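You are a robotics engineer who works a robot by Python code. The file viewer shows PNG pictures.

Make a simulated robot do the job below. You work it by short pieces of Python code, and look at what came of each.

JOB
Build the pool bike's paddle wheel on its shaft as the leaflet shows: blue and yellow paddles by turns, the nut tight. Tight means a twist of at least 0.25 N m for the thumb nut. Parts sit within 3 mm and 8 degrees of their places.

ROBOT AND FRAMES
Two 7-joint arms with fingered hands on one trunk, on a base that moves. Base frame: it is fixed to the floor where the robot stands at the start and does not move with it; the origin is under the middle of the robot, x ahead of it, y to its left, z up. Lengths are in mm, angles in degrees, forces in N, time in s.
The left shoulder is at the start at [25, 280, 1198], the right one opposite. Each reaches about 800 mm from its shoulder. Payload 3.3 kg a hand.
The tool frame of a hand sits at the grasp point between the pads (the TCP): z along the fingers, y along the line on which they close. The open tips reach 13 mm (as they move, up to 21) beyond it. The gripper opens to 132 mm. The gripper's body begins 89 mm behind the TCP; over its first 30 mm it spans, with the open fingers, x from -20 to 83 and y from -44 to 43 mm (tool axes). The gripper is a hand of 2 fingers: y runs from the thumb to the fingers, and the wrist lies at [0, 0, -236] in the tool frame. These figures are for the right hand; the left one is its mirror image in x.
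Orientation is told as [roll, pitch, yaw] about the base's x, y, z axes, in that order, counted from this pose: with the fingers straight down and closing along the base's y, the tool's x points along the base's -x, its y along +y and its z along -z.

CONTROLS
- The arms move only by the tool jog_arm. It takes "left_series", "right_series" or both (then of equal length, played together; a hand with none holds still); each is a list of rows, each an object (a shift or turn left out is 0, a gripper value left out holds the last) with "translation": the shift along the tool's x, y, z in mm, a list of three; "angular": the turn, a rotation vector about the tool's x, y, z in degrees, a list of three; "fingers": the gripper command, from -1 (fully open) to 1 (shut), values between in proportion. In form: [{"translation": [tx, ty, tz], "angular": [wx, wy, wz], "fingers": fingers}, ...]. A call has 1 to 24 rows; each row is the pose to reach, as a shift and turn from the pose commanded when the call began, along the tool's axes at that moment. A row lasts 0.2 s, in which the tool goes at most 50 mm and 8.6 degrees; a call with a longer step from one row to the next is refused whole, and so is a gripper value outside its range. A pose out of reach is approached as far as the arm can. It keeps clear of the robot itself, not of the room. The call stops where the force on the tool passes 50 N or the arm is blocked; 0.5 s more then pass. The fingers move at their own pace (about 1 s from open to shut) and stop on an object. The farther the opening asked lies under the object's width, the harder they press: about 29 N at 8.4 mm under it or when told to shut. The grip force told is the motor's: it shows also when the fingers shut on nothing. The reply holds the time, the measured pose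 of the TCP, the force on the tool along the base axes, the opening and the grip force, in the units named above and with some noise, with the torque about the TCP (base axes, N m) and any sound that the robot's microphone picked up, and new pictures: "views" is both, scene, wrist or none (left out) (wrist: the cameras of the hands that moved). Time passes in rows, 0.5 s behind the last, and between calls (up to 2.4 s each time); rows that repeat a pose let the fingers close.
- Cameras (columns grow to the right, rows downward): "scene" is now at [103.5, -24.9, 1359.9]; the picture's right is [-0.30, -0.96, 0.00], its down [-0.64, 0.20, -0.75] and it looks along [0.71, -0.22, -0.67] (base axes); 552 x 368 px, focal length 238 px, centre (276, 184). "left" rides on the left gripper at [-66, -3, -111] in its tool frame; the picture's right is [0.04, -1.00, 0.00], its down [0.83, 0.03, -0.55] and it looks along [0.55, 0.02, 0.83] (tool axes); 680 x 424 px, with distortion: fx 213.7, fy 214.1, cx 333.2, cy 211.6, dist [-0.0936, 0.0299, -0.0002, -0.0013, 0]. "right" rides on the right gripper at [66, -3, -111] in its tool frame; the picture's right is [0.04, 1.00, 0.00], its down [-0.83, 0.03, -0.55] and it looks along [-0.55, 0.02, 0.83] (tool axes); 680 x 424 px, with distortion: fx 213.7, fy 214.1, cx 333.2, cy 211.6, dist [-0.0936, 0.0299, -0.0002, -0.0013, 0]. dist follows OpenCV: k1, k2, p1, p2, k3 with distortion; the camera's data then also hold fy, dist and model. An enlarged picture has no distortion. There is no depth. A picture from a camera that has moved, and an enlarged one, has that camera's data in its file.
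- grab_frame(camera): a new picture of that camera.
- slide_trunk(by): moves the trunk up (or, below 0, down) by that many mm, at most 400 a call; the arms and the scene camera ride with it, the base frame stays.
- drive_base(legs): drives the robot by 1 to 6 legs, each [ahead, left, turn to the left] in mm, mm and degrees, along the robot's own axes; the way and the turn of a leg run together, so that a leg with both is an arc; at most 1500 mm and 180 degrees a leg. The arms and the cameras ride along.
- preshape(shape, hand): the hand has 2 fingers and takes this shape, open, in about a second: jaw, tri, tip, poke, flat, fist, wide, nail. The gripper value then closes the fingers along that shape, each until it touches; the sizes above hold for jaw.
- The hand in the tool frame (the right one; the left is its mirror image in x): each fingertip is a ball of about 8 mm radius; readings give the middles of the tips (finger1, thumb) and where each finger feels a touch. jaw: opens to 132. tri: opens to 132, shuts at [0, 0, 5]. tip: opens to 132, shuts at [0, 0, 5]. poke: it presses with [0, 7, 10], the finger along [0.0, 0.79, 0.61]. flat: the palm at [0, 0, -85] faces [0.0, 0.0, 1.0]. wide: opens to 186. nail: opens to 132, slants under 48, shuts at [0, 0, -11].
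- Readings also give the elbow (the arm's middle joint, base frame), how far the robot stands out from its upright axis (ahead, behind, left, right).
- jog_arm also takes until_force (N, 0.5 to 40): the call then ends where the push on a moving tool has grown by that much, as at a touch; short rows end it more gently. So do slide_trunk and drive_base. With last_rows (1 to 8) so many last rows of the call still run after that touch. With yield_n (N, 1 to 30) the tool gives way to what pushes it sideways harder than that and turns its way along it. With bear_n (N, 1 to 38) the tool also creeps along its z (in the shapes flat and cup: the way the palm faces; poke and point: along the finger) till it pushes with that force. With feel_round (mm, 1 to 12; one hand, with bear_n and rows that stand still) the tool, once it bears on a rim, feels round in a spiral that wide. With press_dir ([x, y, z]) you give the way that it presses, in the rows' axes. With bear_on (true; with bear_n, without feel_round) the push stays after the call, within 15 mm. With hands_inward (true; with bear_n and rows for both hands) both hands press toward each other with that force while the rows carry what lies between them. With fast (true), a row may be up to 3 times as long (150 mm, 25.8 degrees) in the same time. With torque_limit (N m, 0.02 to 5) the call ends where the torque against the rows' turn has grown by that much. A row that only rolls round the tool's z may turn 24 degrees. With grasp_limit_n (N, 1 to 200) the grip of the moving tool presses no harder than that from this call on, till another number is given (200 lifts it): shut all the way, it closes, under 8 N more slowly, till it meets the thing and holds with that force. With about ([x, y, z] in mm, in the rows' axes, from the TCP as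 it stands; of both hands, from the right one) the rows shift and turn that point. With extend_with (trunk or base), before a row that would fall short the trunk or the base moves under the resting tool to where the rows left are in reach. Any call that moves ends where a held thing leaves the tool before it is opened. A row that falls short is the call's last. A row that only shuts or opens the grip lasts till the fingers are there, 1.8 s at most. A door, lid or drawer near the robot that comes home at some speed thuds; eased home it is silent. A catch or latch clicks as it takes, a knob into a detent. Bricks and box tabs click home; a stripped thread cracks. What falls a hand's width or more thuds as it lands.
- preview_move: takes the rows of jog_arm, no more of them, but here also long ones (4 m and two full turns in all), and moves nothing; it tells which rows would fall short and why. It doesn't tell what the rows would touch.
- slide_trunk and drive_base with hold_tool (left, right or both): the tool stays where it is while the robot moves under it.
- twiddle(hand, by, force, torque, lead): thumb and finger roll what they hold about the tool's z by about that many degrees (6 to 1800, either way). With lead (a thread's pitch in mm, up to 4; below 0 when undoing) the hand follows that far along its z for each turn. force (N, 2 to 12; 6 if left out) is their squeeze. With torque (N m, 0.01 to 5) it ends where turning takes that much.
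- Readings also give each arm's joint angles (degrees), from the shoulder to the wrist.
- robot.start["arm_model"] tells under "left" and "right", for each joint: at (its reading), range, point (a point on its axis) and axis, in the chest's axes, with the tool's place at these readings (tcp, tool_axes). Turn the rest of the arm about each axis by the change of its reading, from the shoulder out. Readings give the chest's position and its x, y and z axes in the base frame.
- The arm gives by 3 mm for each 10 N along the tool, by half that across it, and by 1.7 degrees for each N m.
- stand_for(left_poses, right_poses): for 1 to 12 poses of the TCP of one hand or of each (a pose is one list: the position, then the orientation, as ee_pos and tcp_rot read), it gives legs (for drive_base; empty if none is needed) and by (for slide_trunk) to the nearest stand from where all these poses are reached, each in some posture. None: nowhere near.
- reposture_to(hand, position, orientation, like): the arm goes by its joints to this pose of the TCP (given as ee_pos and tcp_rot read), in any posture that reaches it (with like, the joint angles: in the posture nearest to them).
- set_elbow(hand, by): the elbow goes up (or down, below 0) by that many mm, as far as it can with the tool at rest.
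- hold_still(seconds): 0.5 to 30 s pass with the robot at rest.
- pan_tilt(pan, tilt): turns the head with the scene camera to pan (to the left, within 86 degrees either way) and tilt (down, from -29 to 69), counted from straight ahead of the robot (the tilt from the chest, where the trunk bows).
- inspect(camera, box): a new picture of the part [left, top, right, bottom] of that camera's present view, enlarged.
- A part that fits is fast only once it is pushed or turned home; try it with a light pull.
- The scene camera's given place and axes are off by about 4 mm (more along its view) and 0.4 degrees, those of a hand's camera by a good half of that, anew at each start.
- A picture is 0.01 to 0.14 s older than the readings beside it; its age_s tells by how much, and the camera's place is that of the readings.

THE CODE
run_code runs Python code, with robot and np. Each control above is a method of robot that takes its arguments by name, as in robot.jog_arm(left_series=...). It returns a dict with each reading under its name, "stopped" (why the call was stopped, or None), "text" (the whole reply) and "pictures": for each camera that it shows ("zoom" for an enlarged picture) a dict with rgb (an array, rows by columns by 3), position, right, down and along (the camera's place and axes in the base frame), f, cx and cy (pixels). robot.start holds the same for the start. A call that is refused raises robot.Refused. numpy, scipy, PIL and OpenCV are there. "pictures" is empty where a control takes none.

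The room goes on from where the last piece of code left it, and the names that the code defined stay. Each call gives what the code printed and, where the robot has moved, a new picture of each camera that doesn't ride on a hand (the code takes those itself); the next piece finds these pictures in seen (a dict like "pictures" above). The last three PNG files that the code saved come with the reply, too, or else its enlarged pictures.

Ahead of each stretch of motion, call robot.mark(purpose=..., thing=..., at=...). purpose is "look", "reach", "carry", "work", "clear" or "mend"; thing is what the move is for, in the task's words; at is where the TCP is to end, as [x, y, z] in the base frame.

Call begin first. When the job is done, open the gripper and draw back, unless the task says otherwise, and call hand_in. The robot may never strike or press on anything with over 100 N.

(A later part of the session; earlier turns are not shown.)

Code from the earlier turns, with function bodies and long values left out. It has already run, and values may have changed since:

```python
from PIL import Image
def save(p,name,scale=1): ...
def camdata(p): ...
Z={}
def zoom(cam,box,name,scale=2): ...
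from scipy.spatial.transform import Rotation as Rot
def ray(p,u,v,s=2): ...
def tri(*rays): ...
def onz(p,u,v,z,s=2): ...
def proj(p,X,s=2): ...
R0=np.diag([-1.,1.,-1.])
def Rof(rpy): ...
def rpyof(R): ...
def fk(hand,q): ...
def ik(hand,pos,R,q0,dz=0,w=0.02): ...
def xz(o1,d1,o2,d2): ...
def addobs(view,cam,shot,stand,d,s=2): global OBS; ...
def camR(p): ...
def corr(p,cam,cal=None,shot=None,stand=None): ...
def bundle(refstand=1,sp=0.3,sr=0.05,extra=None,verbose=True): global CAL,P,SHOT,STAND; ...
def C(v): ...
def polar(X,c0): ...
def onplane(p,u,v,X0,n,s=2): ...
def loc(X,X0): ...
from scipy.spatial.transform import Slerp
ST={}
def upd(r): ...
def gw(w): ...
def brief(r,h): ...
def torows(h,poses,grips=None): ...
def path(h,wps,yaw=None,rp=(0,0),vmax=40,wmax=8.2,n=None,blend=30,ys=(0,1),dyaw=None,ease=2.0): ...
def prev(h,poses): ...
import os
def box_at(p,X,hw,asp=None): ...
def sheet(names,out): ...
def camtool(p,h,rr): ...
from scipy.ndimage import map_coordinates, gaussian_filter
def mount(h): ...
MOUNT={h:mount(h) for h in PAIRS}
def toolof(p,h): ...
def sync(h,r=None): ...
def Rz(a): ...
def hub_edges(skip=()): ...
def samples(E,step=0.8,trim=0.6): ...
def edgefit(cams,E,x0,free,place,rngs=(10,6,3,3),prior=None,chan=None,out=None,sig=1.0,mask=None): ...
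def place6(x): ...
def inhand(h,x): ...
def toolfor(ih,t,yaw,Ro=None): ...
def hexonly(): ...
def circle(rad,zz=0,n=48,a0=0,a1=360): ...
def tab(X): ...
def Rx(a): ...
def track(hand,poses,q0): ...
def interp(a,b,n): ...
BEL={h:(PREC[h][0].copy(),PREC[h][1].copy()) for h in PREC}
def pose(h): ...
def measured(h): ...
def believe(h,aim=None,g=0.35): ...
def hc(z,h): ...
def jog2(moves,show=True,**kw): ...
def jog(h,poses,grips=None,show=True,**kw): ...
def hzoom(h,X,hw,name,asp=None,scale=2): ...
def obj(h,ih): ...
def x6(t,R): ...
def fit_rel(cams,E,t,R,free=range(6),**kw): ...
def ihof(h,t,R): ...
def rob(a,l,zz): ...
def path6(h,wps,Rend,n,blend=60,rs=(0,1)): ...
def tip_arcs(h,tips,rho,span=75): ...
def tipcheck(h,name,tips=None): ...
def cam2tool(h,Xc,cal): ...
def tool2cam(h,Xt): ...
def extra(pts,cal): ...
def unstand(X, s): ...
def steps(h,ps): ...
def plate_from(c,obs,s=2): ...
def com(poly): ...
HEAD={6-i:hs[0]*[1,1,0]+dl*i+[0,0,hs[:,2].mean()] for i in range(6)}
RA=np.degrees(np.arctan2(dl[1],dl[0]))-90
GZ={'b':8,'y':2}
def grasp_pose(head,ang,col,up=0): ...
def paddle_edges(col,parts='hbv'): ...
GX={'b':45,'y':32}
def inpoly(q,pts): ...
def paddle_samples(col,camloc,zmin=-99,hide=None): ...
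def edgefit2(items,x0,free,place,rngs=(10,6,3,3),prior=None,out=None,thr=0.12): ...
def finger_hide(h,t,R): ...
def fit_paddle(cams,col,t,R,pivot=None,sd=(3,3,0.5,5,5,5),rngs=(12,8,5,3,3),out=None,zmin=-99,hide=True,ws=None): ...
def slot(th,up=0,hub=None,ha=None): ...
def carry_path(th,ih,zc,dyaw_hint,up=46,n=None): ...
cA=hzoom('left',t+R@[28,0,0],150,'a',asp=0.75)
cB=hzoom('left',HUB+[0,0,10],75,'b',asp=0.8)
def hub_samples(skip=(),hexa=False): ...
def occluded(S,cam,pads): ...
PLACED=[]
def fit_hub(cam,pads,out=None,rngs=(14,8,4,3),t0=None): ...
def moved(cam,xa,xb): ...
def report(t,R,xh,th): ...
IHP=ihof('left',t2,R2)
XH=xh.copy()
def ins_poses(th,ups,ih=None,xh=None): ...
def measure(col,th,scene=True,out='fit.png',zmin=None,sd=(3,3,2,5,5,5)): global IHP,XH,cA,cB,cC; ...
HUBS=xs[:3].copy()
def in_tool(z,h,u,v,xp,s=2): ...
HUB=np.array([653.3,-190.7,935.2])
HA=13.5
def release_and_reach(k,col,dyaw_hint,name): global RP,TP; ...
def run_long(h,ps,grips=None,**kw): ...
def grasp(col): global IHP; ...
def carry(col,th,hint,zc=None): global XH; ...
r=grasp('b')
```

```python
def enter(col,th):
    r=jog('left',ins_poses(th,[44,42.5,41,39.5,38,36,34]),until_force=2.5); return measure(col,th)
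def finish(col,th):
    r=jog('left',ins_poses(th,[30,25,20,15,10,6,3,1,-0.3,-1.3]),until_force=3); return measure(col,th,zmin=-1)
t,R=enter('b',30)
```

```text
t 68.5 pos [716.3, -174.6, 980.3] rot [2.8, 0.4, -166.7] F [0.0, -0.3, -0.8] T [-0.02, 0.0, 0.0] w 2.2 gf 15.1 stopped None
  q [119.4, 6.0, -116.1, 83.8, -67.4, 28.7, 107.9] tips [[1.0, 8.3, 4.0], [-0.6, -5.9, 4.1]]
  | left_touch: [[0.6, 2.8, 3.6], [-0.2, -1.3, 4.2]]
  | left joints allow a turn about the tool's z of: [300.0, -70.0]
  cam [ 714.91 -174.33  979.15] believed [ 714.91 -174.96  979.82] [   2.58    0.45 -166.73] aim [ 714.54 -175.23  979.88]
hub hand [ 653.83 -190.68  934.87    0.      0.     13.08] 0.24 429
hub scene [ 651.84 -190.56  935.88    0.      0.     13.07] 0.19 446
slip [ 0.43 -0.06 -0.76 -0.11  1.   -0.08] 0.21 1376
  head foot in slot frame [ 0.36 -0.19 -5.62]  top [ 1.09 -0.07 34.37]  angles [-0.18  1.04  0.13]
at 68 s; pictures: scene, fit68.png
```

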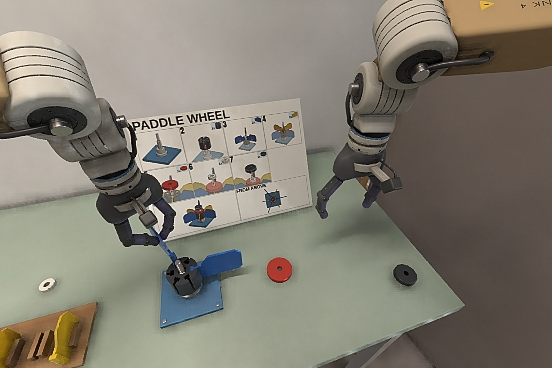

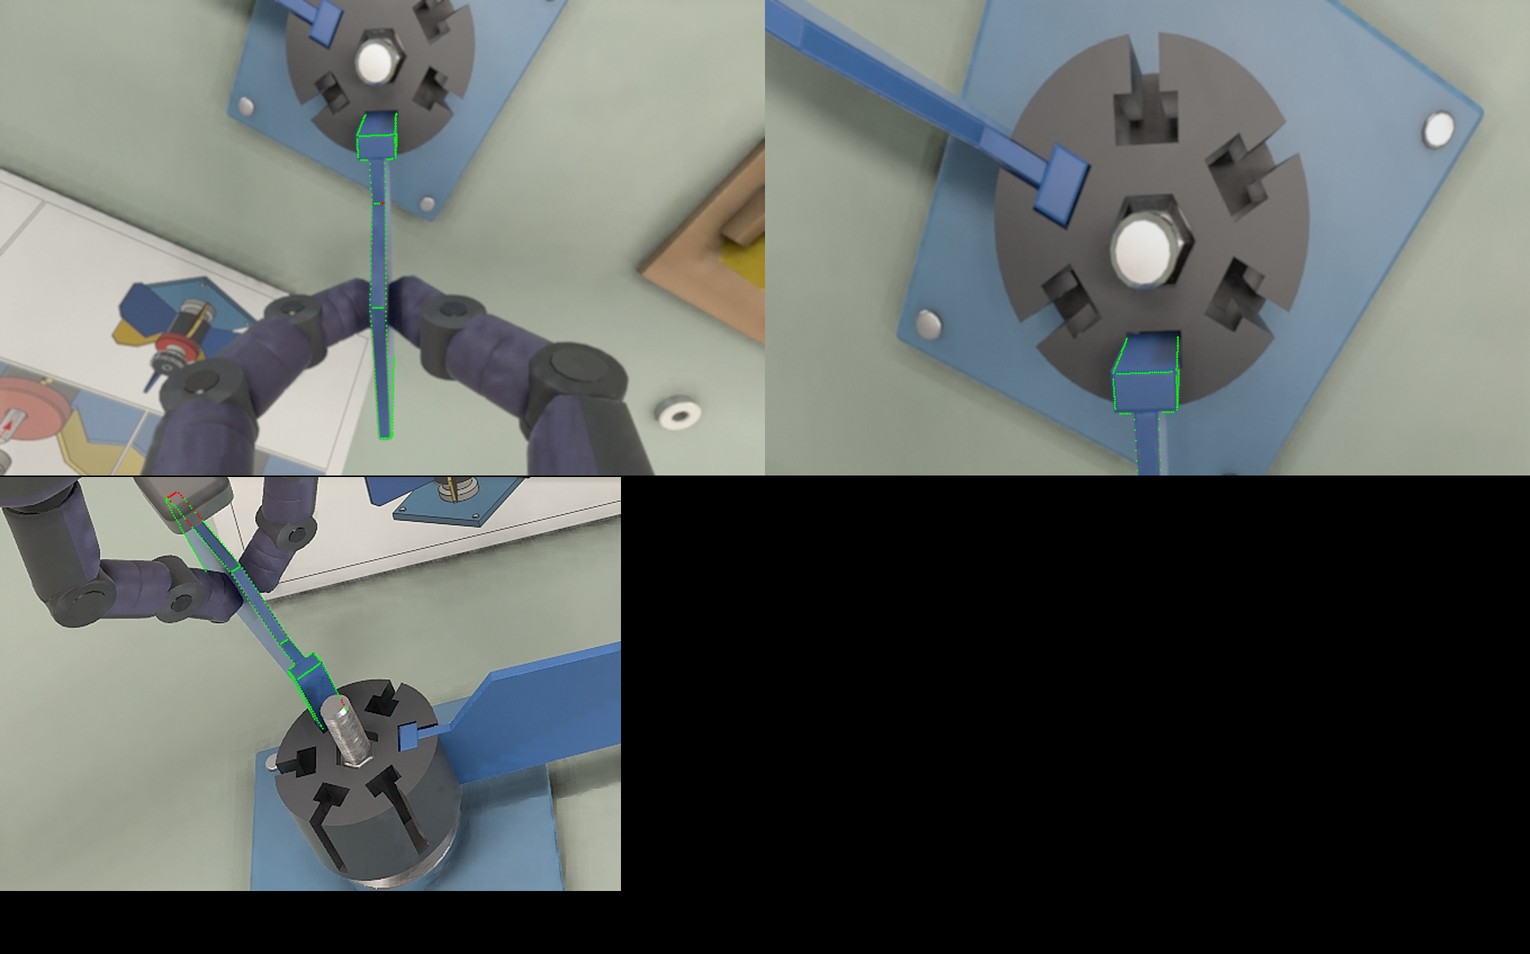

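```python
t,R=finish('b',30)
```

```text
t 70.9 pos [714.4, -175.3, 945.7] rot [2.3, 1.4, -166.7] F [1.6, 0.3, 2.6] T [0.01, -0.01, 0.01] w 1.4 gf 14.8 stopped None
  q [115.2, 5.7, -116.8, 85.3, -65.7, 23.2, 109.7] tips [[1.0, 8.3, 4.0], [0.5, -7.3, 4.0]]
  | left_touch: [[-0.1, 3.7, 4.1], [0.2, -1.0, 4.3]]
  | left joints allow a turn about the tool's z of: [300.0, -70.0]
  cam [ 712.57 -174.57  945.32] believed [ 713.61 -175.19  945.15] [   2.36    1.45 -166.79] aim [ 713.68 -175.32  944.96]
hub hand [ 653.29 -190.8   935.01    0.      0.     13.23] 0.29 493
hub scene [ 651.66 -190.6   935.86    0.      0.     13.34] 0.19 453
slip [-0.38  0.35  1.02 -1.6  -0.08 -0.03] 0.19 1172
  head foot in slot frame [  0.18  -0.9  -40.25]  top [ 0.15  0.19 -0.26]  angles [-1.56 -0.04 -0.1 ]
at 71 s; pictures: scene, fit70.png
```

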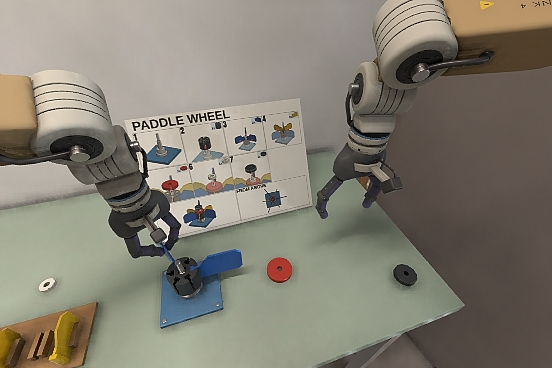

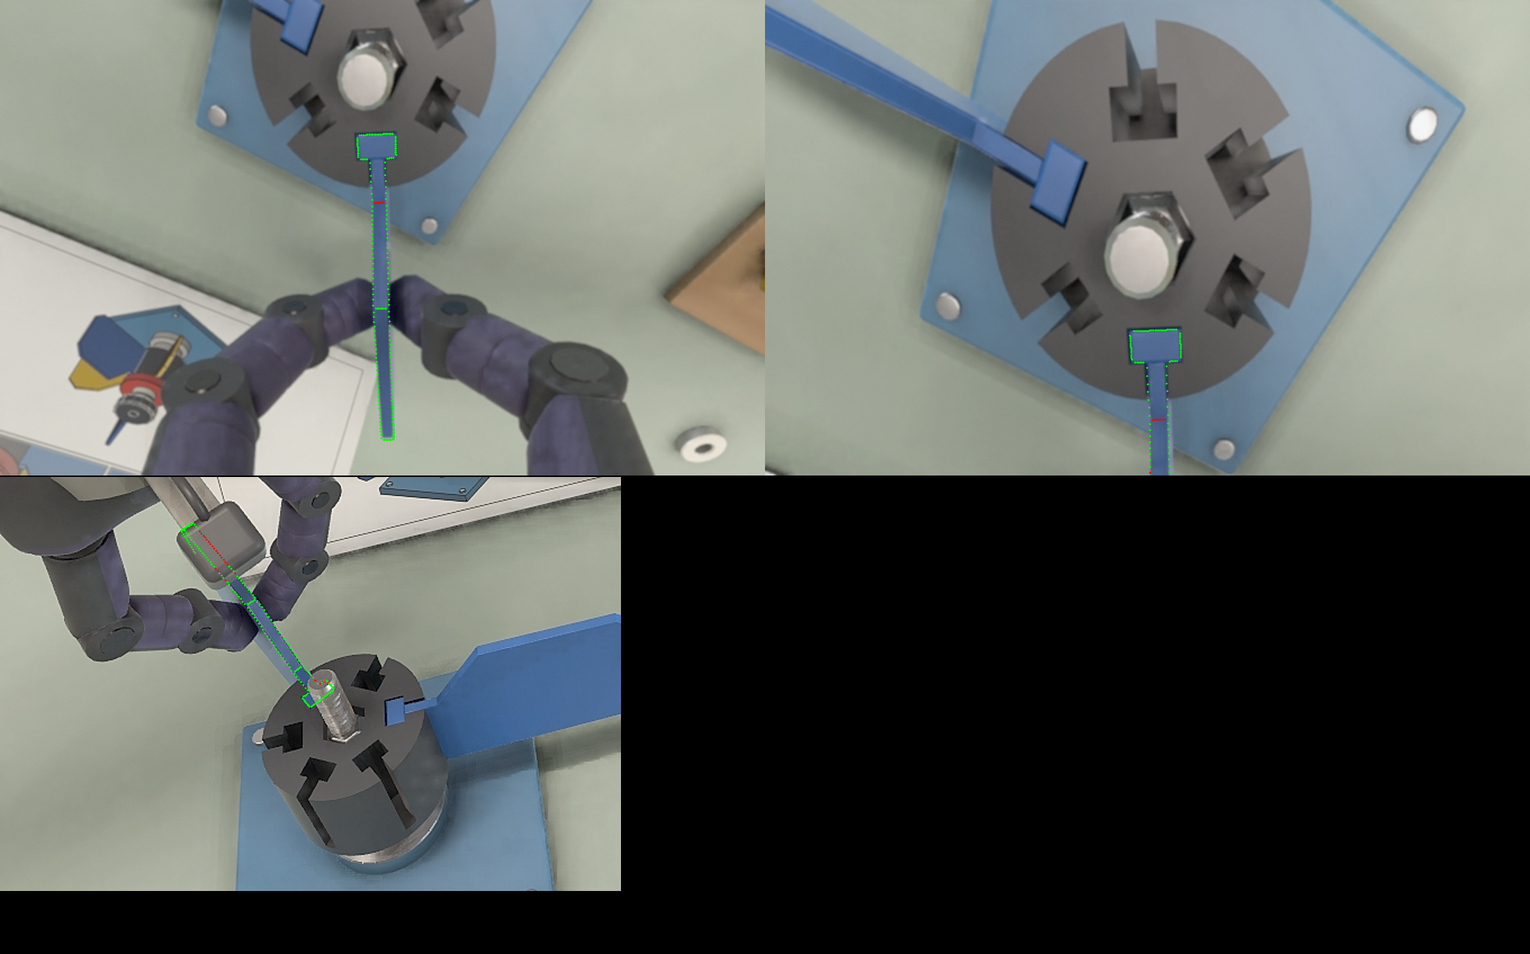

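```python
PLACED.append(('b',30)); HA=13.3
release_and_reach(1,'b',-30,'blue paddle')
```

```text
14 (np.float64(40.32423899969196), np.float64(2.7220265943361555))
t 75.8 pos [754.2, 238.3, 949.9] rot [0.1, 0.2, 163.6] F [0.0, -0.6, -0.8] T [0.03, 0.0, 0.01] w 22.1 gf 0.0 stopped None
  q [137.6, 62.1, -145.3, 91.7, -76.3, 19.3, 22.2] tips [[-0.5, 17.7, 5.2], [-0.5, -18.8, 3.5]]
  | left joints allow a turn about the tool's z of: [190.0, -150.0]
  cam [752.97 237.71 950.46] believed [752.62 238.17 950.55] [  0.03   0.05 163.58] aim [752.1  238.26 950.76]
rack [-0.17 -0.09  1.76  0.09 -0.08  0.16] 0.13 1104 [-45.75   0.1   51.  ]
at 76 s; pictures: scene, rack1.png
```

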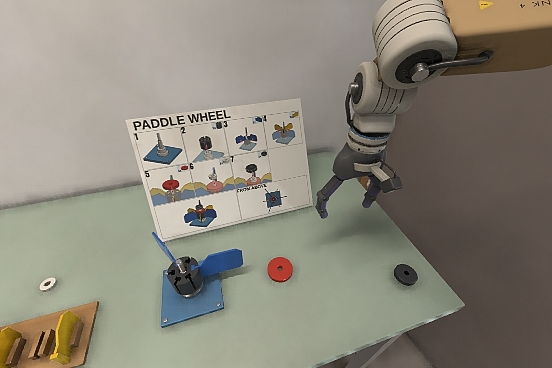

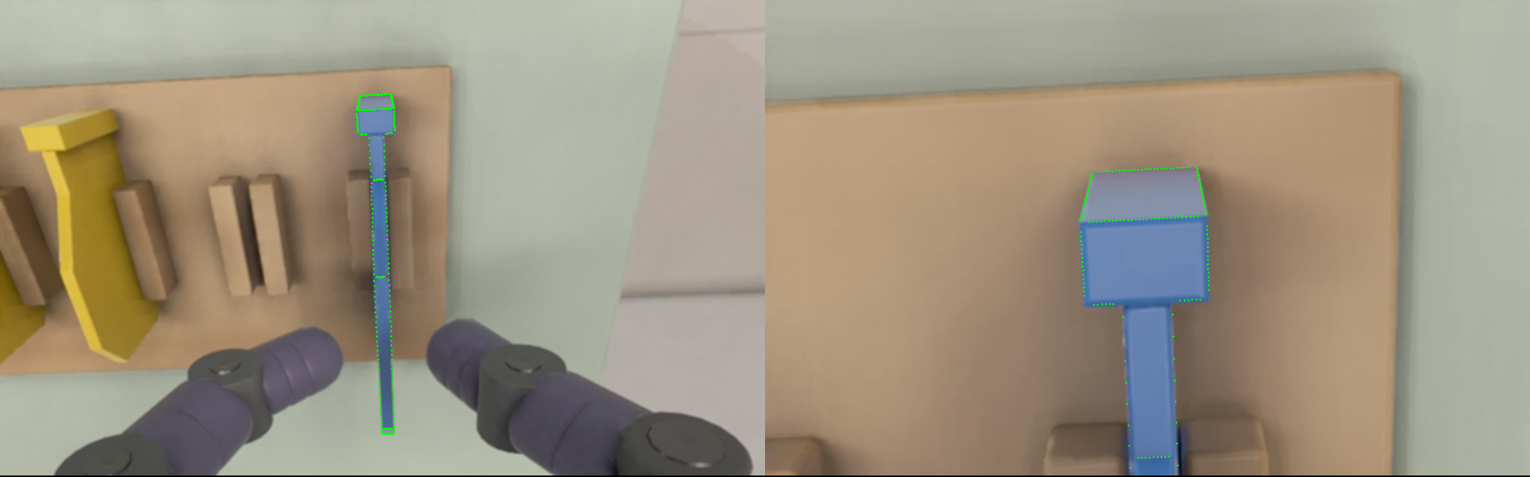

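```python
def path(h,wps,yaw=None,rp=(0,0),vmax=40,wmax=8.2,n=None,blend=30,ys=(0,1),dyaw=None,ease=2.0):
    p0,Rc=pose(h); r0=rpyof(Rc); pts=[p0]+[np.array(w,float) for w in wps]
    dense=[pts[0]]
    for i in range(1,len(pts)-1):
        a,b,c=pts[i-1],pts[i],pts[i+1]; d1=min(blend,np.linalg.norm(b-a)/2); d2=min(blend,np.linalg.norm(c-b)/2)
        s=b+(a-b)/np.linalg.norm(a-b)*d1; e=b+(c-b)/np.linalg.norm(c-b)*d2
        for t in np.linspace(0,1,12): dense.append((1-t)**2*s+2*t*(1-t)*b+t*t*e)
    dense.append(pts[-1]); dense=np.array(dense); sl=np.r_[0,np.cumsum(np.linalg.norm(np.diff(dense,axis=0),axis=1)+1e-9)]
    if dyaw is None: dyaw=0 if yaw is None else (yaw-r0[2]+180)%360-180
    U=np.linspace(0,1,401); F=np.clip((U-ys[0])/(ys[1]-ys[0]),0,1)
    cost=np.maximum(np.diff(U)*sl[-1]/vmax,np.abs(np.diff(F)*dyaw)/wmax); T=np.r_[0,np.cumsum(cost)]
    def prof(N):
        v=np.minimum(1,np.minimum(np.arange(N)+.6,N-np.arange(N)-.4)/ease); return np.cumsum(v)/v.sum()
    N=n or 1
    while not n and np.diff(np.r_[0,prof(N)]).max()*T[-1]>1: N+=1
    u=np.interp(prof(N)*T[-1],T,U); out=[]
    for ui in u:
        p=np.array([np.interp(ui*sl[-1],sl,dense[:,k]) for k in range(3)]); fi=np.interp(ui,U,F)
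        out.append((p,Rof([r0[0]+(rp[0]-r0[0])*ui,r0[1]+(rp[1]-r0[1])*ui,r0[2]+dyaw*fi])))
    return out
def fit24(mk):
    for w in (8.3,9,9.7,10.4,11,11.6,12.2,13):
        ps=mk(w)
        if len(ps)<=24: return ps,({'fast':True} if w>8.5 else {})
def torows(h,poses,grips=None):
    p0,R0_=pose(h); rows=[]; pv=np.zeros(3)
    for i,(p,R) in enumerate(poses):
        v=Rot.from_matrix(R0_.T@R).as_rotvec(); a=np.linalg.norm(v)
        if a>2:
            v2=v-2*np.pi*v/a
            if np.linalg.norm(v2-pv)<np.linalg.norm(v-pv): v=v2
        pv=v
        row={'translation':[float(q) for q in R0_.T@(np.array(p)-p0)],'angular':[float(q) for q in np.degrees(v)]}
        if grips is not None and grips[i] is not None: row['fingers']=float(grips[i])
        rows.append(row)
    return rows
def carry(col,th,hint,zc=None):
    global XH
    zc=zc or 975+40+GZ[col]+5+4
    ts,a=slot(th,45); pt,Rt=toolfor(IHP,ts,a); e=rpyof(Rt); p0,R0_=pose('left'); dy=(e[2]-rpyof(R0_)[2]-hint+180)%360-180+hint
    Ltot=(zc-p0[2])+np.linalg.norm(pt[:2]-p0[:2])+(zc-pt[2])-30
    ps,kw=fit24(lambda w:path('left',[[p0[0],p0[1],zc],[pt[0],pt[1],zc],pt],dyaw=dy,rp=e[:2],blend=38,vmax=36,wmax=w,ys=(72/Ltot,1-26/Ltot))); print(len(ps),steps('left',ps),kw)
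    txt=robot.preview_move(left_series=torows('left',ps))['text']
    if not txt.startswith('every'): print(txt); raise SystemExit
    robot.mark(purpose='carry',thing=('blue' if col=='b' else 'yellow')+' paddle',at=[float(v) for v in pt-[0,0,45]])
    run_long('left',ps,**kw); XH=np.array([*HUB,0,0,HA]); return measure(col,th)
r=grasp('b')
assert r['left_grasp_force']>8 and 'left_touch' in r
t,R=carry('b',150,-210)
```

```text
t 78.1 pos [753.6, 238.4, 912.3] rot [0.2, 0.2, 163.6] F [0.1, 0.9, -1.0] T [-0.02, 0.02, 0.01] w 1.2 gf 15.2 stopped None
  q [127.5, 65.2, -137.9, 91.0, -74.9, 14.0, 21.7] tips [[0.0, 8.2, 4.7], [0.2, -7.1, 4.0]]
  | left_touch: [[0.1, 2.4, 4.1], [0.6, -1.0, 3.8]]
  | left joints allow a turn about the tool's z of: [190.0, -150.0]
  cam [751.72 238.71 913.47] believed [752.3  238.79 912.64] [  0.06   0.06 163.66] aim [752.11 238.92 912.51]
gripped [-0.08 -0.33  0.48  1.76  0.39  0.04] 0.17 1187 [-45.36   0.68  12.3 ] [-178.09   -0.37   -0.1 ]
24 (np.float64(35.104670204662625), np.float64(10.832219057237227)) {'fast': True}
t 84.0 pos [609.9, -146.4, 992.0] rot [2.2, 0.4, -46.6] F [0.3, -0.1, -0.8] T [0.01, 0.01, -0.01] w 1.3 gf 15.3 stopped None
  q [133.3, 5.8, -117.7, 114.3, -54.8, 28.8, -103.2] tips [[0.0, 8.2, 4.7], [0.2, -7.1, 4.0]]
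  | left_touch: [[-0.3, 2.8, 4.2], [-0.6, -1.4, 3.5]]
  | left joints allow a turn about the tool's z of: [70.0, -280.0]
  cam [ 606.97 -146.55  990.8 ] believed [ 608.9  -145.74  992.29] [  2.01   0.35 -46.7 ] aim [ 609.15 -145.35  992.76]
hub hand [ 654.21 -189.33  936.39    0.      0.     13.43] 0.29 379
hub scene [ 651.83 -190.58  935.68    0.      0.     13.39] 0.3 293
slip [ 0.66  0.16 -1.92  0.29  0.87  0.02] 0.18 1250
  head foot in slot frame [-0.55  2.24  2.12]  top [ 0.06  2.1  42.11]  angles [ 0.19  0.89 -0.02]
at 84 s; pictures: scene, fit84.png
```

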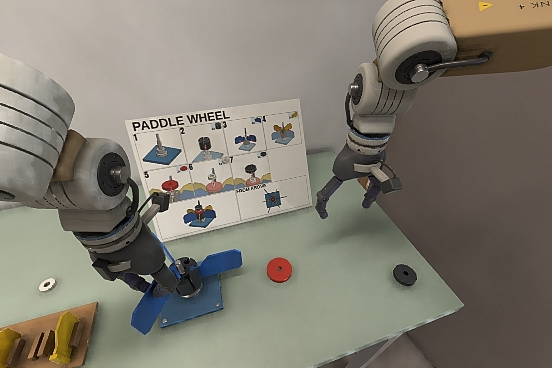

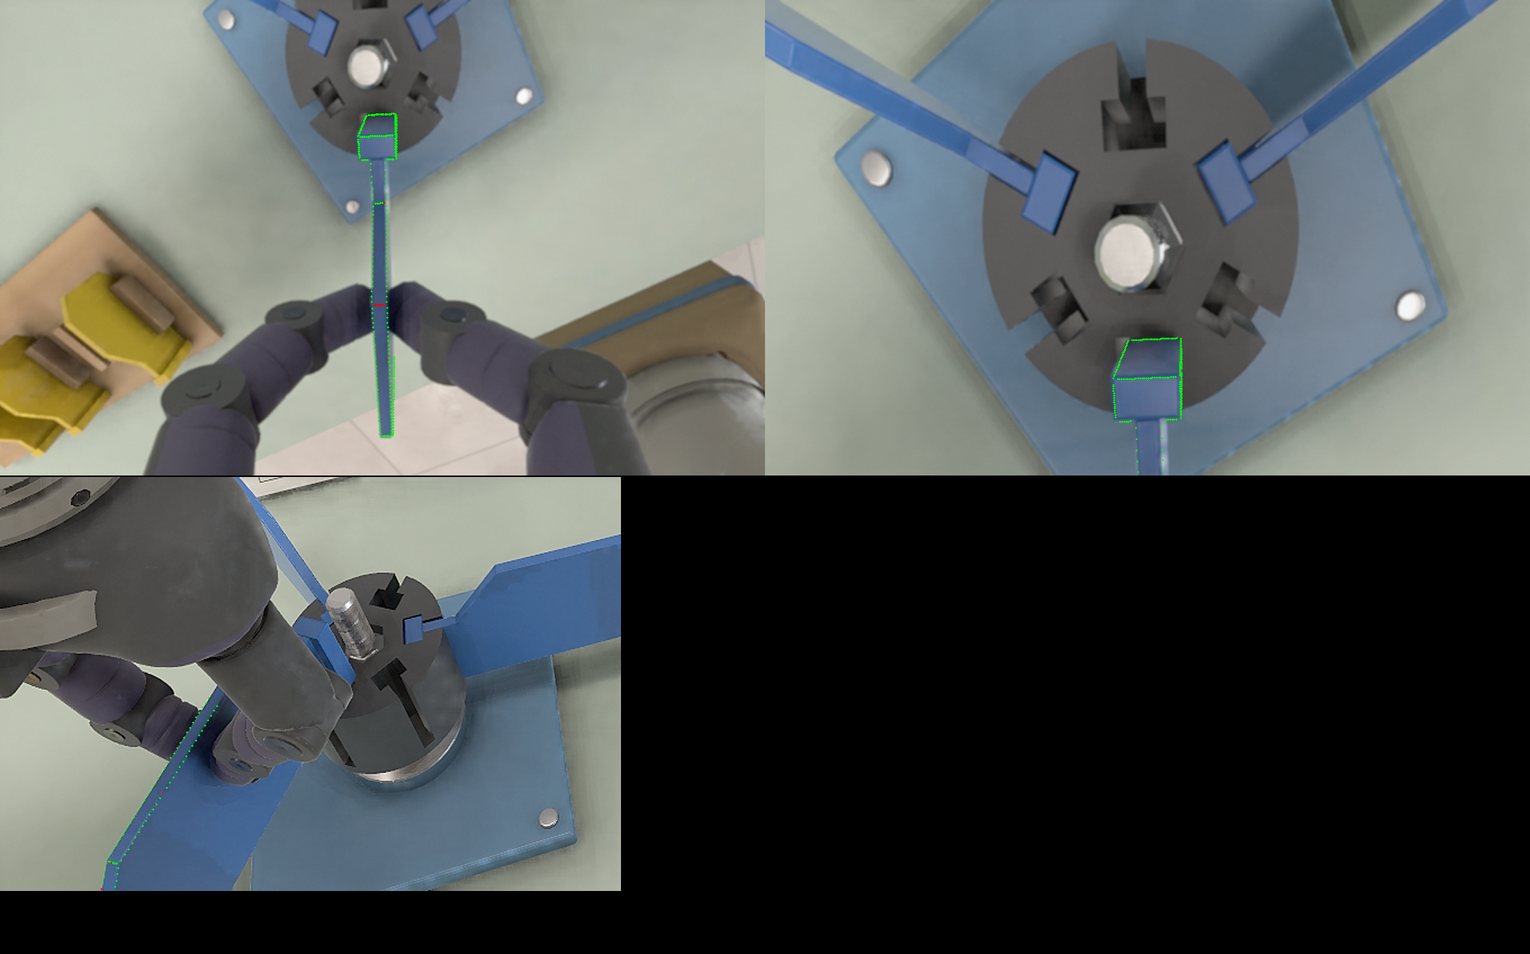

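```python
t1,R1,x,e,n=fit_paddle([cA,cB],'b',t+[0,0,1.5],R,sd=(3,3,1,5,5,5)); print(x,e,n); report(t1,R1,XH,150)
IHP=ihof('left',t1,R1)
def enter(col,th,scene=True):
    t,R=obj('left',IHP); u0=t[2]-XH[2]
    r=jog('left',ins_poses(th,[min(u0,44.5),min(u0,43),41.5,40,38,36,34]),until_force=2.5); return measure(col,th,scene,sd=(3,3,2 if scene else 0.7,5,5,5))
t,R=enter('b',150,False)
```

```text
[-0.16 -0.05 -0.48 -0.06 -0.05 -0.11] 0.14 1173
  head foot in slot frame [-0.68  2.23  3.1 ]  top [-0.09  2.13 43.1 ]  angles [ 0.13  0.83 -0.13]
t 86.2 pos [609.2, -145.1, 984.4] rot [2.0, 1.1, -46.6] F [-0.4, 0.3, 0.9] T [-0.04, -0.04, 0.02] w 1.5 gf 14.8 stopped stopped in row 7 (left hand): the force on the tool changed by as much as was asked; the commanded pose now lies on the row's line, as far along as the tool got
  q [132.2, 5.7, -118.6, 113.3, -54.9, 28.8, -104.4] tips [[-0.1, 7.4, 3.6], [0.2, -7.1, 4.0]]
  | left_touch: [[-0.2, 2.6, 3.5], [0.3, -1.9, 3.5]]
  | left joints allow a turn about the tool's z of: [70.0, -280.0]
  | stopped in row 7 (left hand): the force on the tool changed by as much as was asked; the commanded pose now lies on the row's line, as far along as the tool got
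  cam [ 610.53 -144.35  985.44] believed [ 609.86 -144.72  984.92] [  2.     1.09 -46.55] aim [ 610.42 -144.44  983.84]
hub hand [ 652.82 -190.91  935.14    0.      0.     13.59] 0.29 460
slip [-0.34 -0.13  0.4  -0.81  6.2   0.01] 0.15 1057
  head foot in slot frame [-4.98 -2.22  1.97]  top [-0.59 -1.76 41.73]  angles [-0.67  6.3  -0.16]
at 86 s; pictures: scene, fit86.png
```

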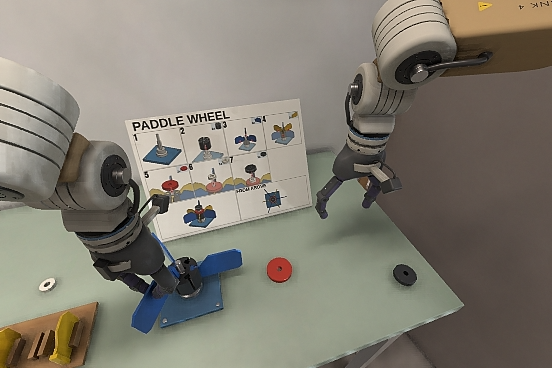

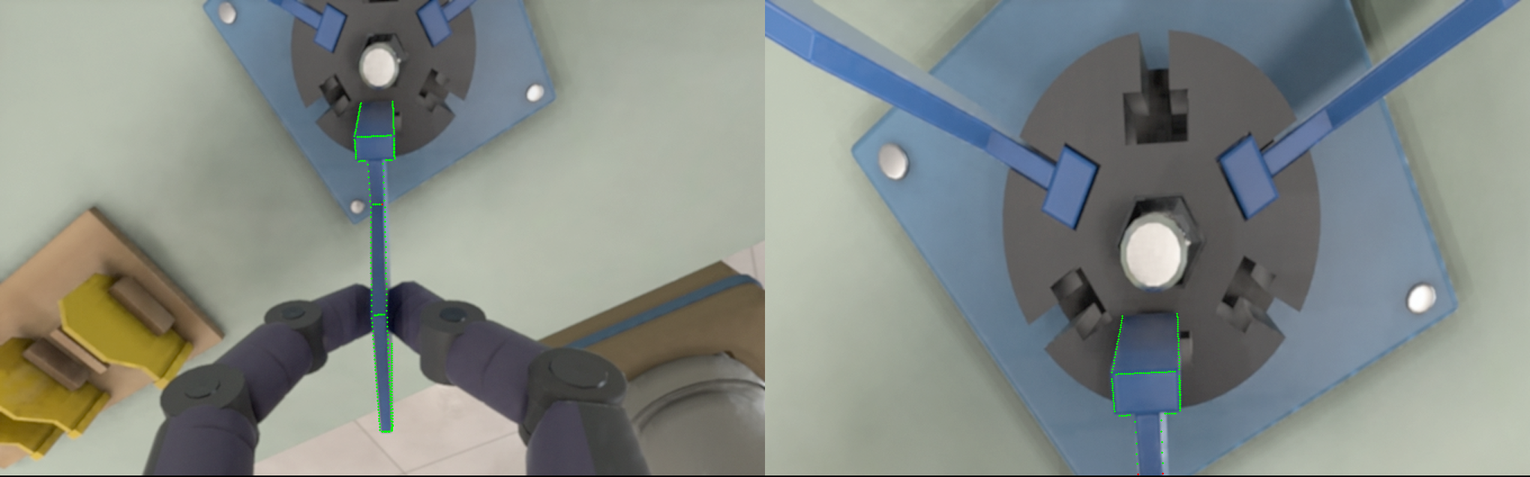

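```python
robot.mark(purpose='mend',thing='blue paddle',at=[float(v) for v in ins_poses(150,[0])[0][0]])
t,R=obj('left',IHP); ts,a=slot(150,43,XH[:3],XH[5]); sl=Slerp([0,1],Rot.from_matrix([R,Rz(a)]))
ps=[toolfor(IHP,t+(ts-t)*f+[0,0,u],None,sl(f).as_matrix()) for f,u in [(0.15,2),(0.45,2.5),(0.75,2),(0.95,1),(1,0.3),(1,0)]]
r=jog('left',ps); t,R=measure('b',150,False,sd=(3,3,0.7,5,5,5))
```

```text
t 87.4 pos [609.4, -146.6, 990.7] rot [1.4, 7.5, -46.7] F [1.0, -0.3, 0.8] T [-0.02, 0.0, 0.01] w 1.5 gf 15.1 stopped None
  q [131.7, 2.0, -120.2, 105.1, -56.8, 38.4, -109.8] tips [[-0.1, 7.4, 3.6], [0.2, -7.1, 4.0]]
  | left_touch: [[-0.2, 3.2, 2.9], [0.0, -0.5, 4.3]]
  | left joints allow a turn about the tool's z of: [70.0, -290.0]
  cam [ 609.42 -146.06  991.73] believed [ 609.15 -146.33  991.18] [  1.35   7.41 -46.53] aim [ 609.01 -146.33  991.17]
hub hand [ 652.74 -190.66  935.17    0.      0.     13.66] 0.27 378
slip [-0.18 -0.01 -0.25  0.21  1.44 -0.23] 0.16 1088
  head foot in slot frame [-1.7   0.36  3.87]  top [-0.71  0.23 43.85]  angles [ 0.18  1.42 -0.36]
at 87 s; pictures: scene, fit87.png
```

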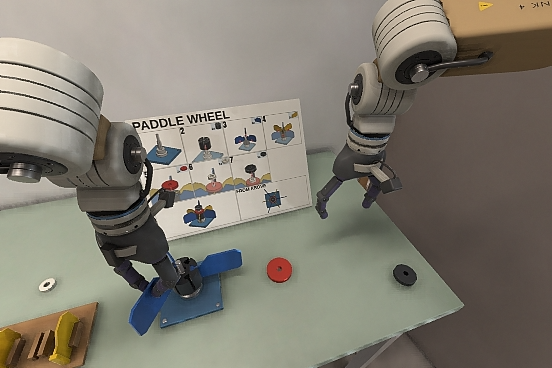

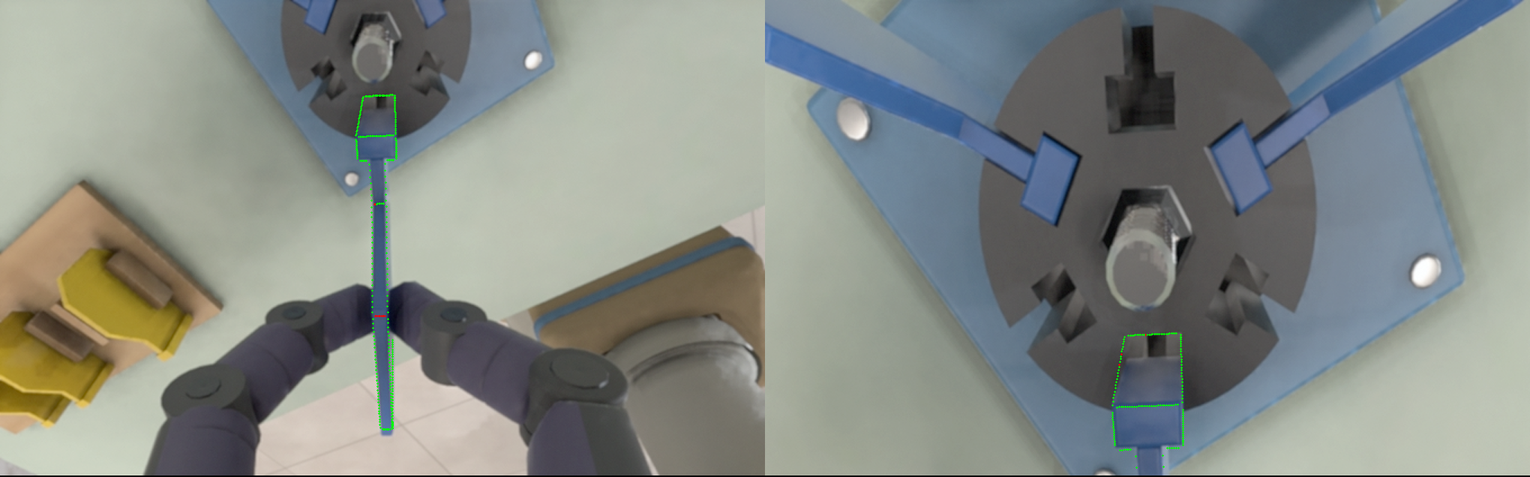

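```python
t,R=obj('left',IHP)
cH=hzoom('left',t+R@[0,0,-20],50,'head',asp=0.8)
sc=robot.grab_frame(camera='scene')['pictures']['scene']; zoom('scene',box_at(corr(sc,'scene'),t+R@[30,0,-30],80),'c'); cC=corr(Z['c'],'scene')
xs,e,n=fit_hub(cC,[('b',t,R)],t0=HUBS); print(xs,e,n)
t2,R2,x,e,n=fit_paddle([cA,cH,moved(cC,xs,XH)],'b',t,R,sd=(3,3,2,5,5,5),rngs=(8,6,5,3,3),out='fitx.png'); print(x,e,n); report(t2,R2,XH,150)
```

```text
[ 652.21 -190.66  935.52    0.      0.     13.46] 0.32 289
[ 0.01 -0.2   0.07 -0.34  0.   -0.36] 0.27 1232
  head foot in slot frame [-1.69  0.17  3.94]  top [-0.69  0.27 43.93]  angles [-0.17  1.43 -0.72]
at 87 s; pictures: head.png, c.png
```

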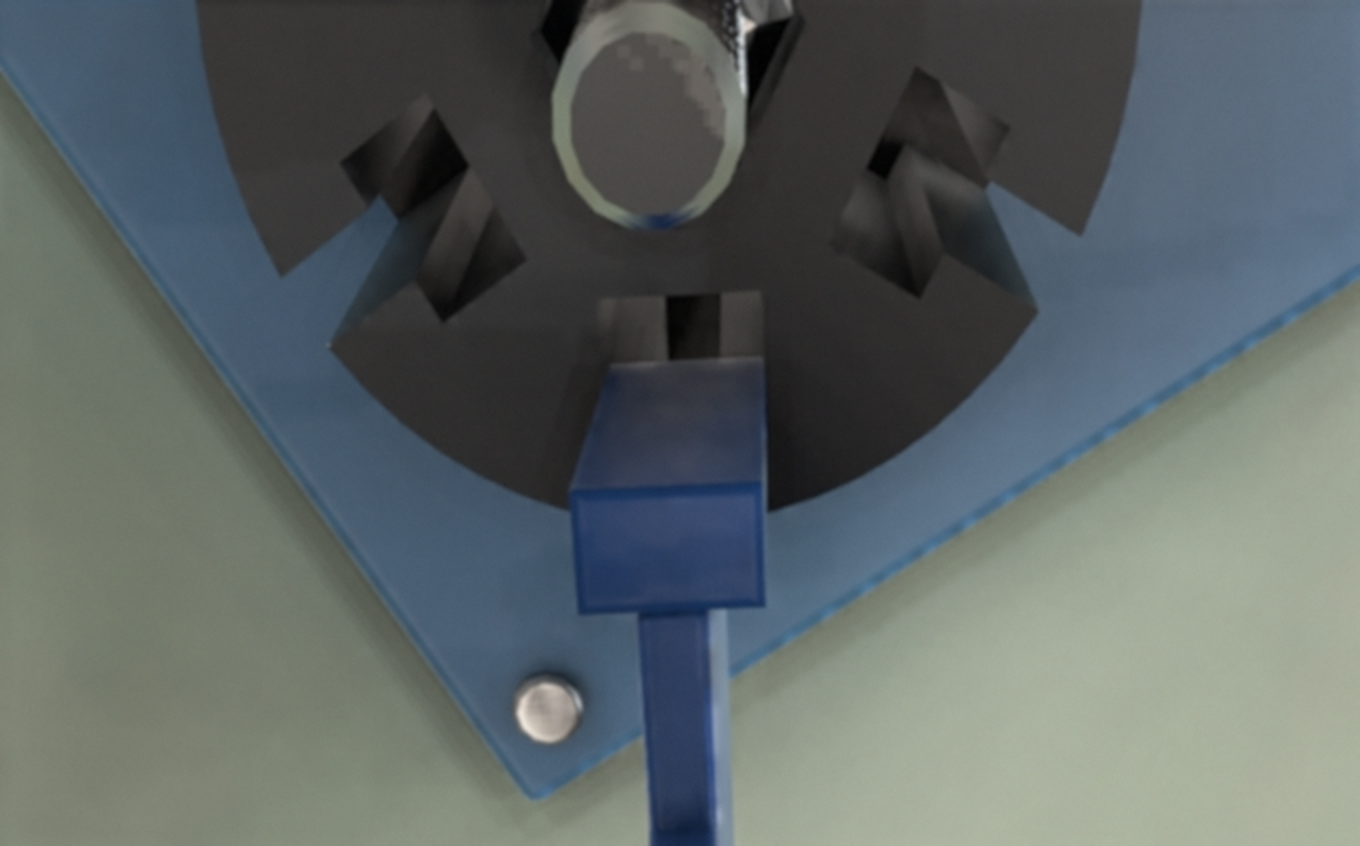

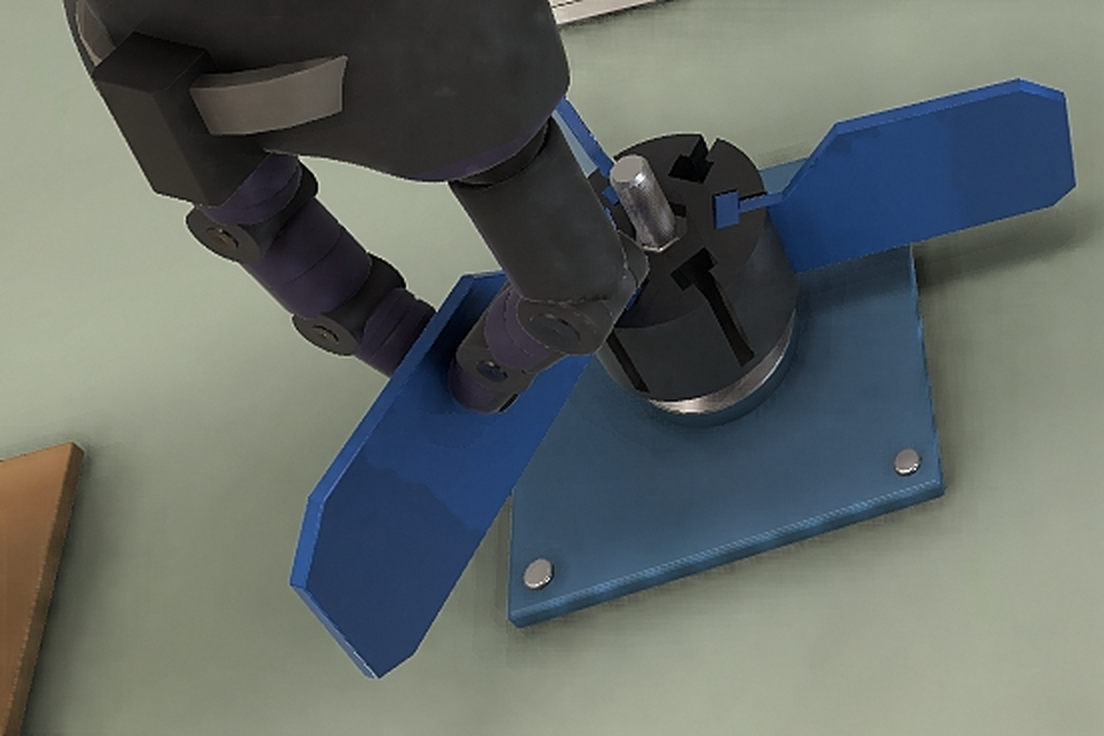

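```python
def pscore(cams,col,t,R,zmin=-99):
    tot=0;n=0; hd=finger_hide('left',t,R)
    for c_ in cams:
        S,D=paddle_samples(col,R.T@(c_['position']-t),zmin,hd); im=gaussian_filter(np.sqrt(np.asarray(c_['rgb'],float)+4),(1.5,1.5,0))
        X=S@R.T+t; u=proj(c_,X,1); d=proj(c_,X+.1*D@R.T,1)-u; d/=np.linalg.norm(d,axis=1)[:,None]; nn=np.c_[-d[:,1],d[:,0]]
        H_,W_=im.shape[:2]; ok=(u[:,0]>3)&(u[:,0]<W_-3)&(u[:,1]>3)&(u[:,1]<H_-3)
        f=lambda q:np.stack([map_coordinates(im[...,k],[q[:,1]-.5,q[:,0]-.5],order=1,mode='nearest') for k in range(3)],-1)
        g=np.linalg.norm(f(u+nn)-f(u-nn),axis=1)/2; tot+=np.minimum(g,0.5)[ok].sum(); n+=ok.sum()
    return tot/n
def pitched(col,t,R,a):
    pv=np.array([GX[col],0,GZ[col]],float); Rn=R@Rot.from_euler('y',a,degrees=True).as_matrix(); return t+R@pv-Rn@pv,Rn
cS=moved(cC,xs,XH)
for a in (0,-2,-4,-6,-8):
    t2,R2,x,e,n=fit_paddle([cA,cH,cS],'b',*pitched('b',t,R,a),sd=(3,3,2,5,5,5),rngs=(10,7,5,3,3)); print(a,x,e,n,round(pscore([cA,cH,cS],'b',t2,R2),3)); report(t2,R2,XH,150)
```

```text
0 [ 0.01 -0.2   0.06 -0.35  0.   -0.37] 0.27 1227 0.378
  head foot in slot frame [-1.69  0.16  3.93]  top [-0.69  0.27 43.92]  angles [-0.18  1.43 -0.73]
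-2 [ 0.56  0.15 -0.33  0.54 -3.12  0.63] 0.24 1370 0.421
  head foot in slot frame [ 3.22  0.48 -0.39]  top [ 0.65 -0.02 39.53]  angles [ 0.7  -3.7   0.24]
-4 [ 0.52  0.14 -0.38  0.55 -1.17  0.61] 0.24 1372 0.422
  head foot in slot frame [ 3.25  0.47 -0.46]  top [ 0.63 -0.02 39.45]  angles [ 0.7  -3.75  0.23]
-6 [ 0.1   0.14 -0.48  0.55  0.21  0.61] 0.24 1363 0.415
  head foot in slot frame [ 3.4   0.47 -1.02]  top [ 0.35 -0.02 38.86]  angles [ 0.68 -4.37  0.23]
-8 [ 0.07  0.13 -0.45  0.45  2.19  0.56] 0.25 1326 0.416
  head foot in slot frame [ 3.41  0.39 -1.01]  top [ 0.34 -0.02 38.87]  angles [ 0.58 -4.39  0.19]
at 87 s; pictures: none, as the robot has not moved
```

```python
t2,R2,x,e,n=fit_paddle([cA,cH,cS],'b',*pitched('b',t,R,-4),sd=(3,3,2,5,5,5),rngs=(10,7,5,3,3))
t,R=pitched('b',t2,R2,-0.8); IHP=ihof('left',t,R)
_fit_paddle=fit_paddle
def fit_multi(cams,col,t,R,starts=(0,-3,3),zmin=-99,out=None,**kw):
    best=None
    for a in starts:
        res=_fit_paddle(cams,col,*pitched(col,t,R,a),zmin=zmin,**kw); s_=pscore(cams,col,res[0],res[1],zmin)-0.0007*abs(a)
        if best is None or s_>best[0]: best=(s_,a,res)
    s_,a,res=best; kw['rngs']=(3,3,3,3)
    fin=_fit_paddle(cams,col,res[0],res[1],zmin=zmin,out=out,**kw); x=res[2]+fin[2]; x[4]+=a
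    return fin[0],fin[1],x,fin[3],fin[4]
def measure(col,th,scene=True,out='fit.png',zmin=None,sd=(3,3,1,5,5,5)):
    global IHP,XH,cA,cB,cC
    t,R=obj('left',IHP)
    cA=hzoom('left',t+R@[28 if col=='b' else 20,0,0],150 if col=='b' else 130,'a',asp=0.75); cB=hzoom('left',(XH[:3]*2+t)/3,80*170/(pose('left')[0][2]+111-935),'b',asp=0.8)
    xh,e,n=fit_hub(cB,[(col,t,R)],t0=XH[:3]); print('hub hand',xh,e,n); cams=[cA,cB]
    if scene:
        sc=robot.grab_frame(camera='scene')['pictures']['scene']; zoom('scene',box_at(corr(sc,'scene'),(2*(t+R@[40,0,-15])+HUB)/3,75),'c'); cC=corr(Z['c'],'scene')
        xs,e,n=fit_hub(cC,[(col,t,R)],t0=HUBS); print('hub scene',xs,e,n); cams.append(moved(cC,xs,xh))
    zmin=xh[2]-t[2]+1.0 if zmin is None else zmin
    if zmin<-40.5: zmin=-99
    t2,R2,x,e,n=fit_multi(cams,col,t,R,sd=sd,out=out,zmin=zmin,rngs=(10,7,5,3,3)); print('slip',x,e,n); report(t2,R2,xh,th)
    for f_ in ('a.png','b.png','c.png'):
        if os.path.exists(f_): os.remove(f_)
    im=Image.open(out); os.remove(out); im.resize((im.width*3//4,im.height*3//4),Image.LANCZOS).save('fit%d.png'%int(ST['clock']))
    IHP=ihof('left',t2,R2); XH=xh.copy(); return t2,R2
ts,a=slot(150,43.5,XH[:3],XH[5]); sl=Slerp([0,1],Rot.from_matrix([R,Rz(a)]))
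ps=[toolfor(IHP,t+(ts-t)*f+[0,0,u],None,sl(f).as_matrix()) for f,u in [(0.15,2.5),(0.5,2),(0.8,1),(0.95,0.3),(1,0)]]
r=jog('left',ps); t,R=measure('b',150)
```

```text
t 88.6 pos [612.1, -145.1, 991.7] rot [2.0, 3.1, -46.7] F [-0.5, 0.1, -0.1] T [0.0, 0.04, 0.02] w 1.5 gf 15.4 stopped None
  q [132.6, 4.6, -118.6, 110.3, -56.0, 32.7, -106.4] tips [[-0.1, 7.4, 3.6], [0.2, -7.1, 4.0]]
  | left_touch: [[0.6, 2.5, 3.8], [-0.4, -1.5, 3.9]]
  | left joints allow a turn about the tool's z of: [70.0, -280.0]
  cam [ 611.05 -146.27  993.39] believed [ 609.79 -145.9   992.41] [  2.05   2.95 -46.69] aim [ 608.84 -146.02  992.34]
hub hand [ 652.6  -191.49  935.71    0.      0.     13.5 ] 0.26 369
hub scene [ 652.16 -190.86  935.6     0.      0.     13.27] 0.27 293
slip [ 0.16 -0.   -0.42  0.04 -0.89 -0.37] 0.25 1369
  head foot in slot frame [ 0.95 -1.06  1.85]  top [ 0.27 -1.12 41.84]  angles [ 0.08 -0.98 -0.18]
at 89 s; pictures: scene, fit88.png
```

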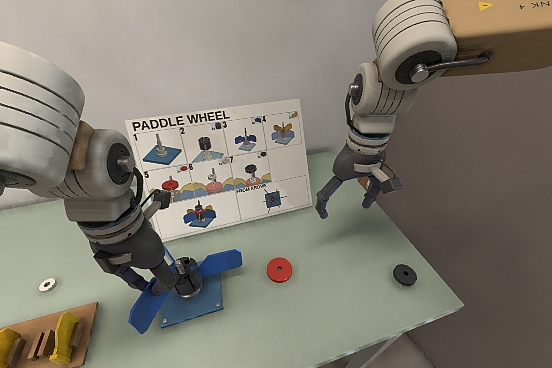

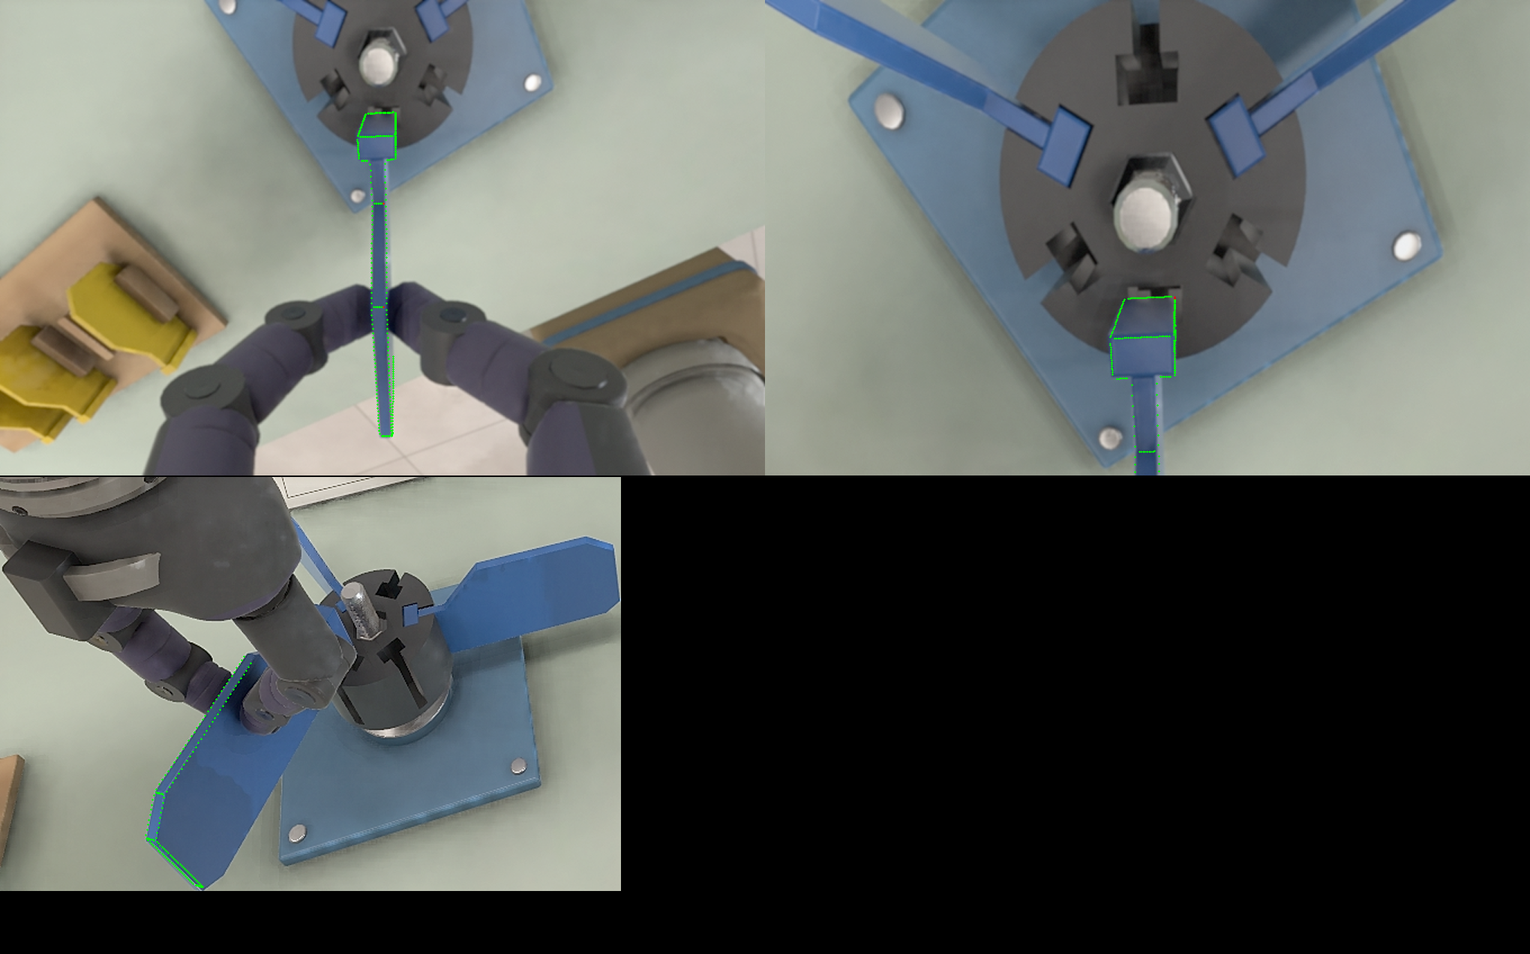

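```python
def align(col,th,up=42,scene=True,n=4):
    t,R=obj('left',IHP); ts,a=slot(th,up,XH[:3],XH[5]); sl=Slerp([0,1],Rot.from_matrix([R,Rz(a)]))
    ps=[toolfor(IHP,t+(ts-t)*f,None,sl(f).as_matrix()) for f in ([0.45,0.8,0.95,1] if n==4 else [0.6,0.9,1])]
    jog('left',ps); return measure(col,th,scene)
t,R=align('b',150,42.3)
```

```text
t 89.5 pos [608.7, -147.2, 991.4] rot [2.4, 2.2, -46.6] F [0.4, -0.3, -1.3] T [0.01, 0.0, 0.01] w 1.4 gf 15.1 stopped None
  q [132.8, 4.6, -118.0, 111.6, -55.9, 31.4, -105.0] tips [[-0.1, 7.4, 3.6], [0.2, -7.1, 4.0]]
  | left_touch: [[-0.9, 3.8, 3.7], [0.2, -1.0, 4.6]]
  | left joints allow a turn about the tool's z of: [70.0, -280.0]
  cam [ 608.04 -147.99  992.13] believed [ 608.7  -147.08  991.99] [  2.21   2.03 -46.52] aim [ 608.88 -146.8   992.11]
hub hand [ 653.26 -191.4   935.7     0.      0.     13.64] 0.32 452
hub scene [ 652.01 -190.82  935.71    0.      0.     13.54] 0.28 290
slip [ 0.    0.02  0.05 -0.01  0.16 -0.03] 0.22 1355
  head foot in slot frame [0.24 0.79 2.31]  top [ 0.31  0.86 42.31]  angles [-0.09  0.1  -0.18]
at 90 s; pictures: scene, fit89.png
```

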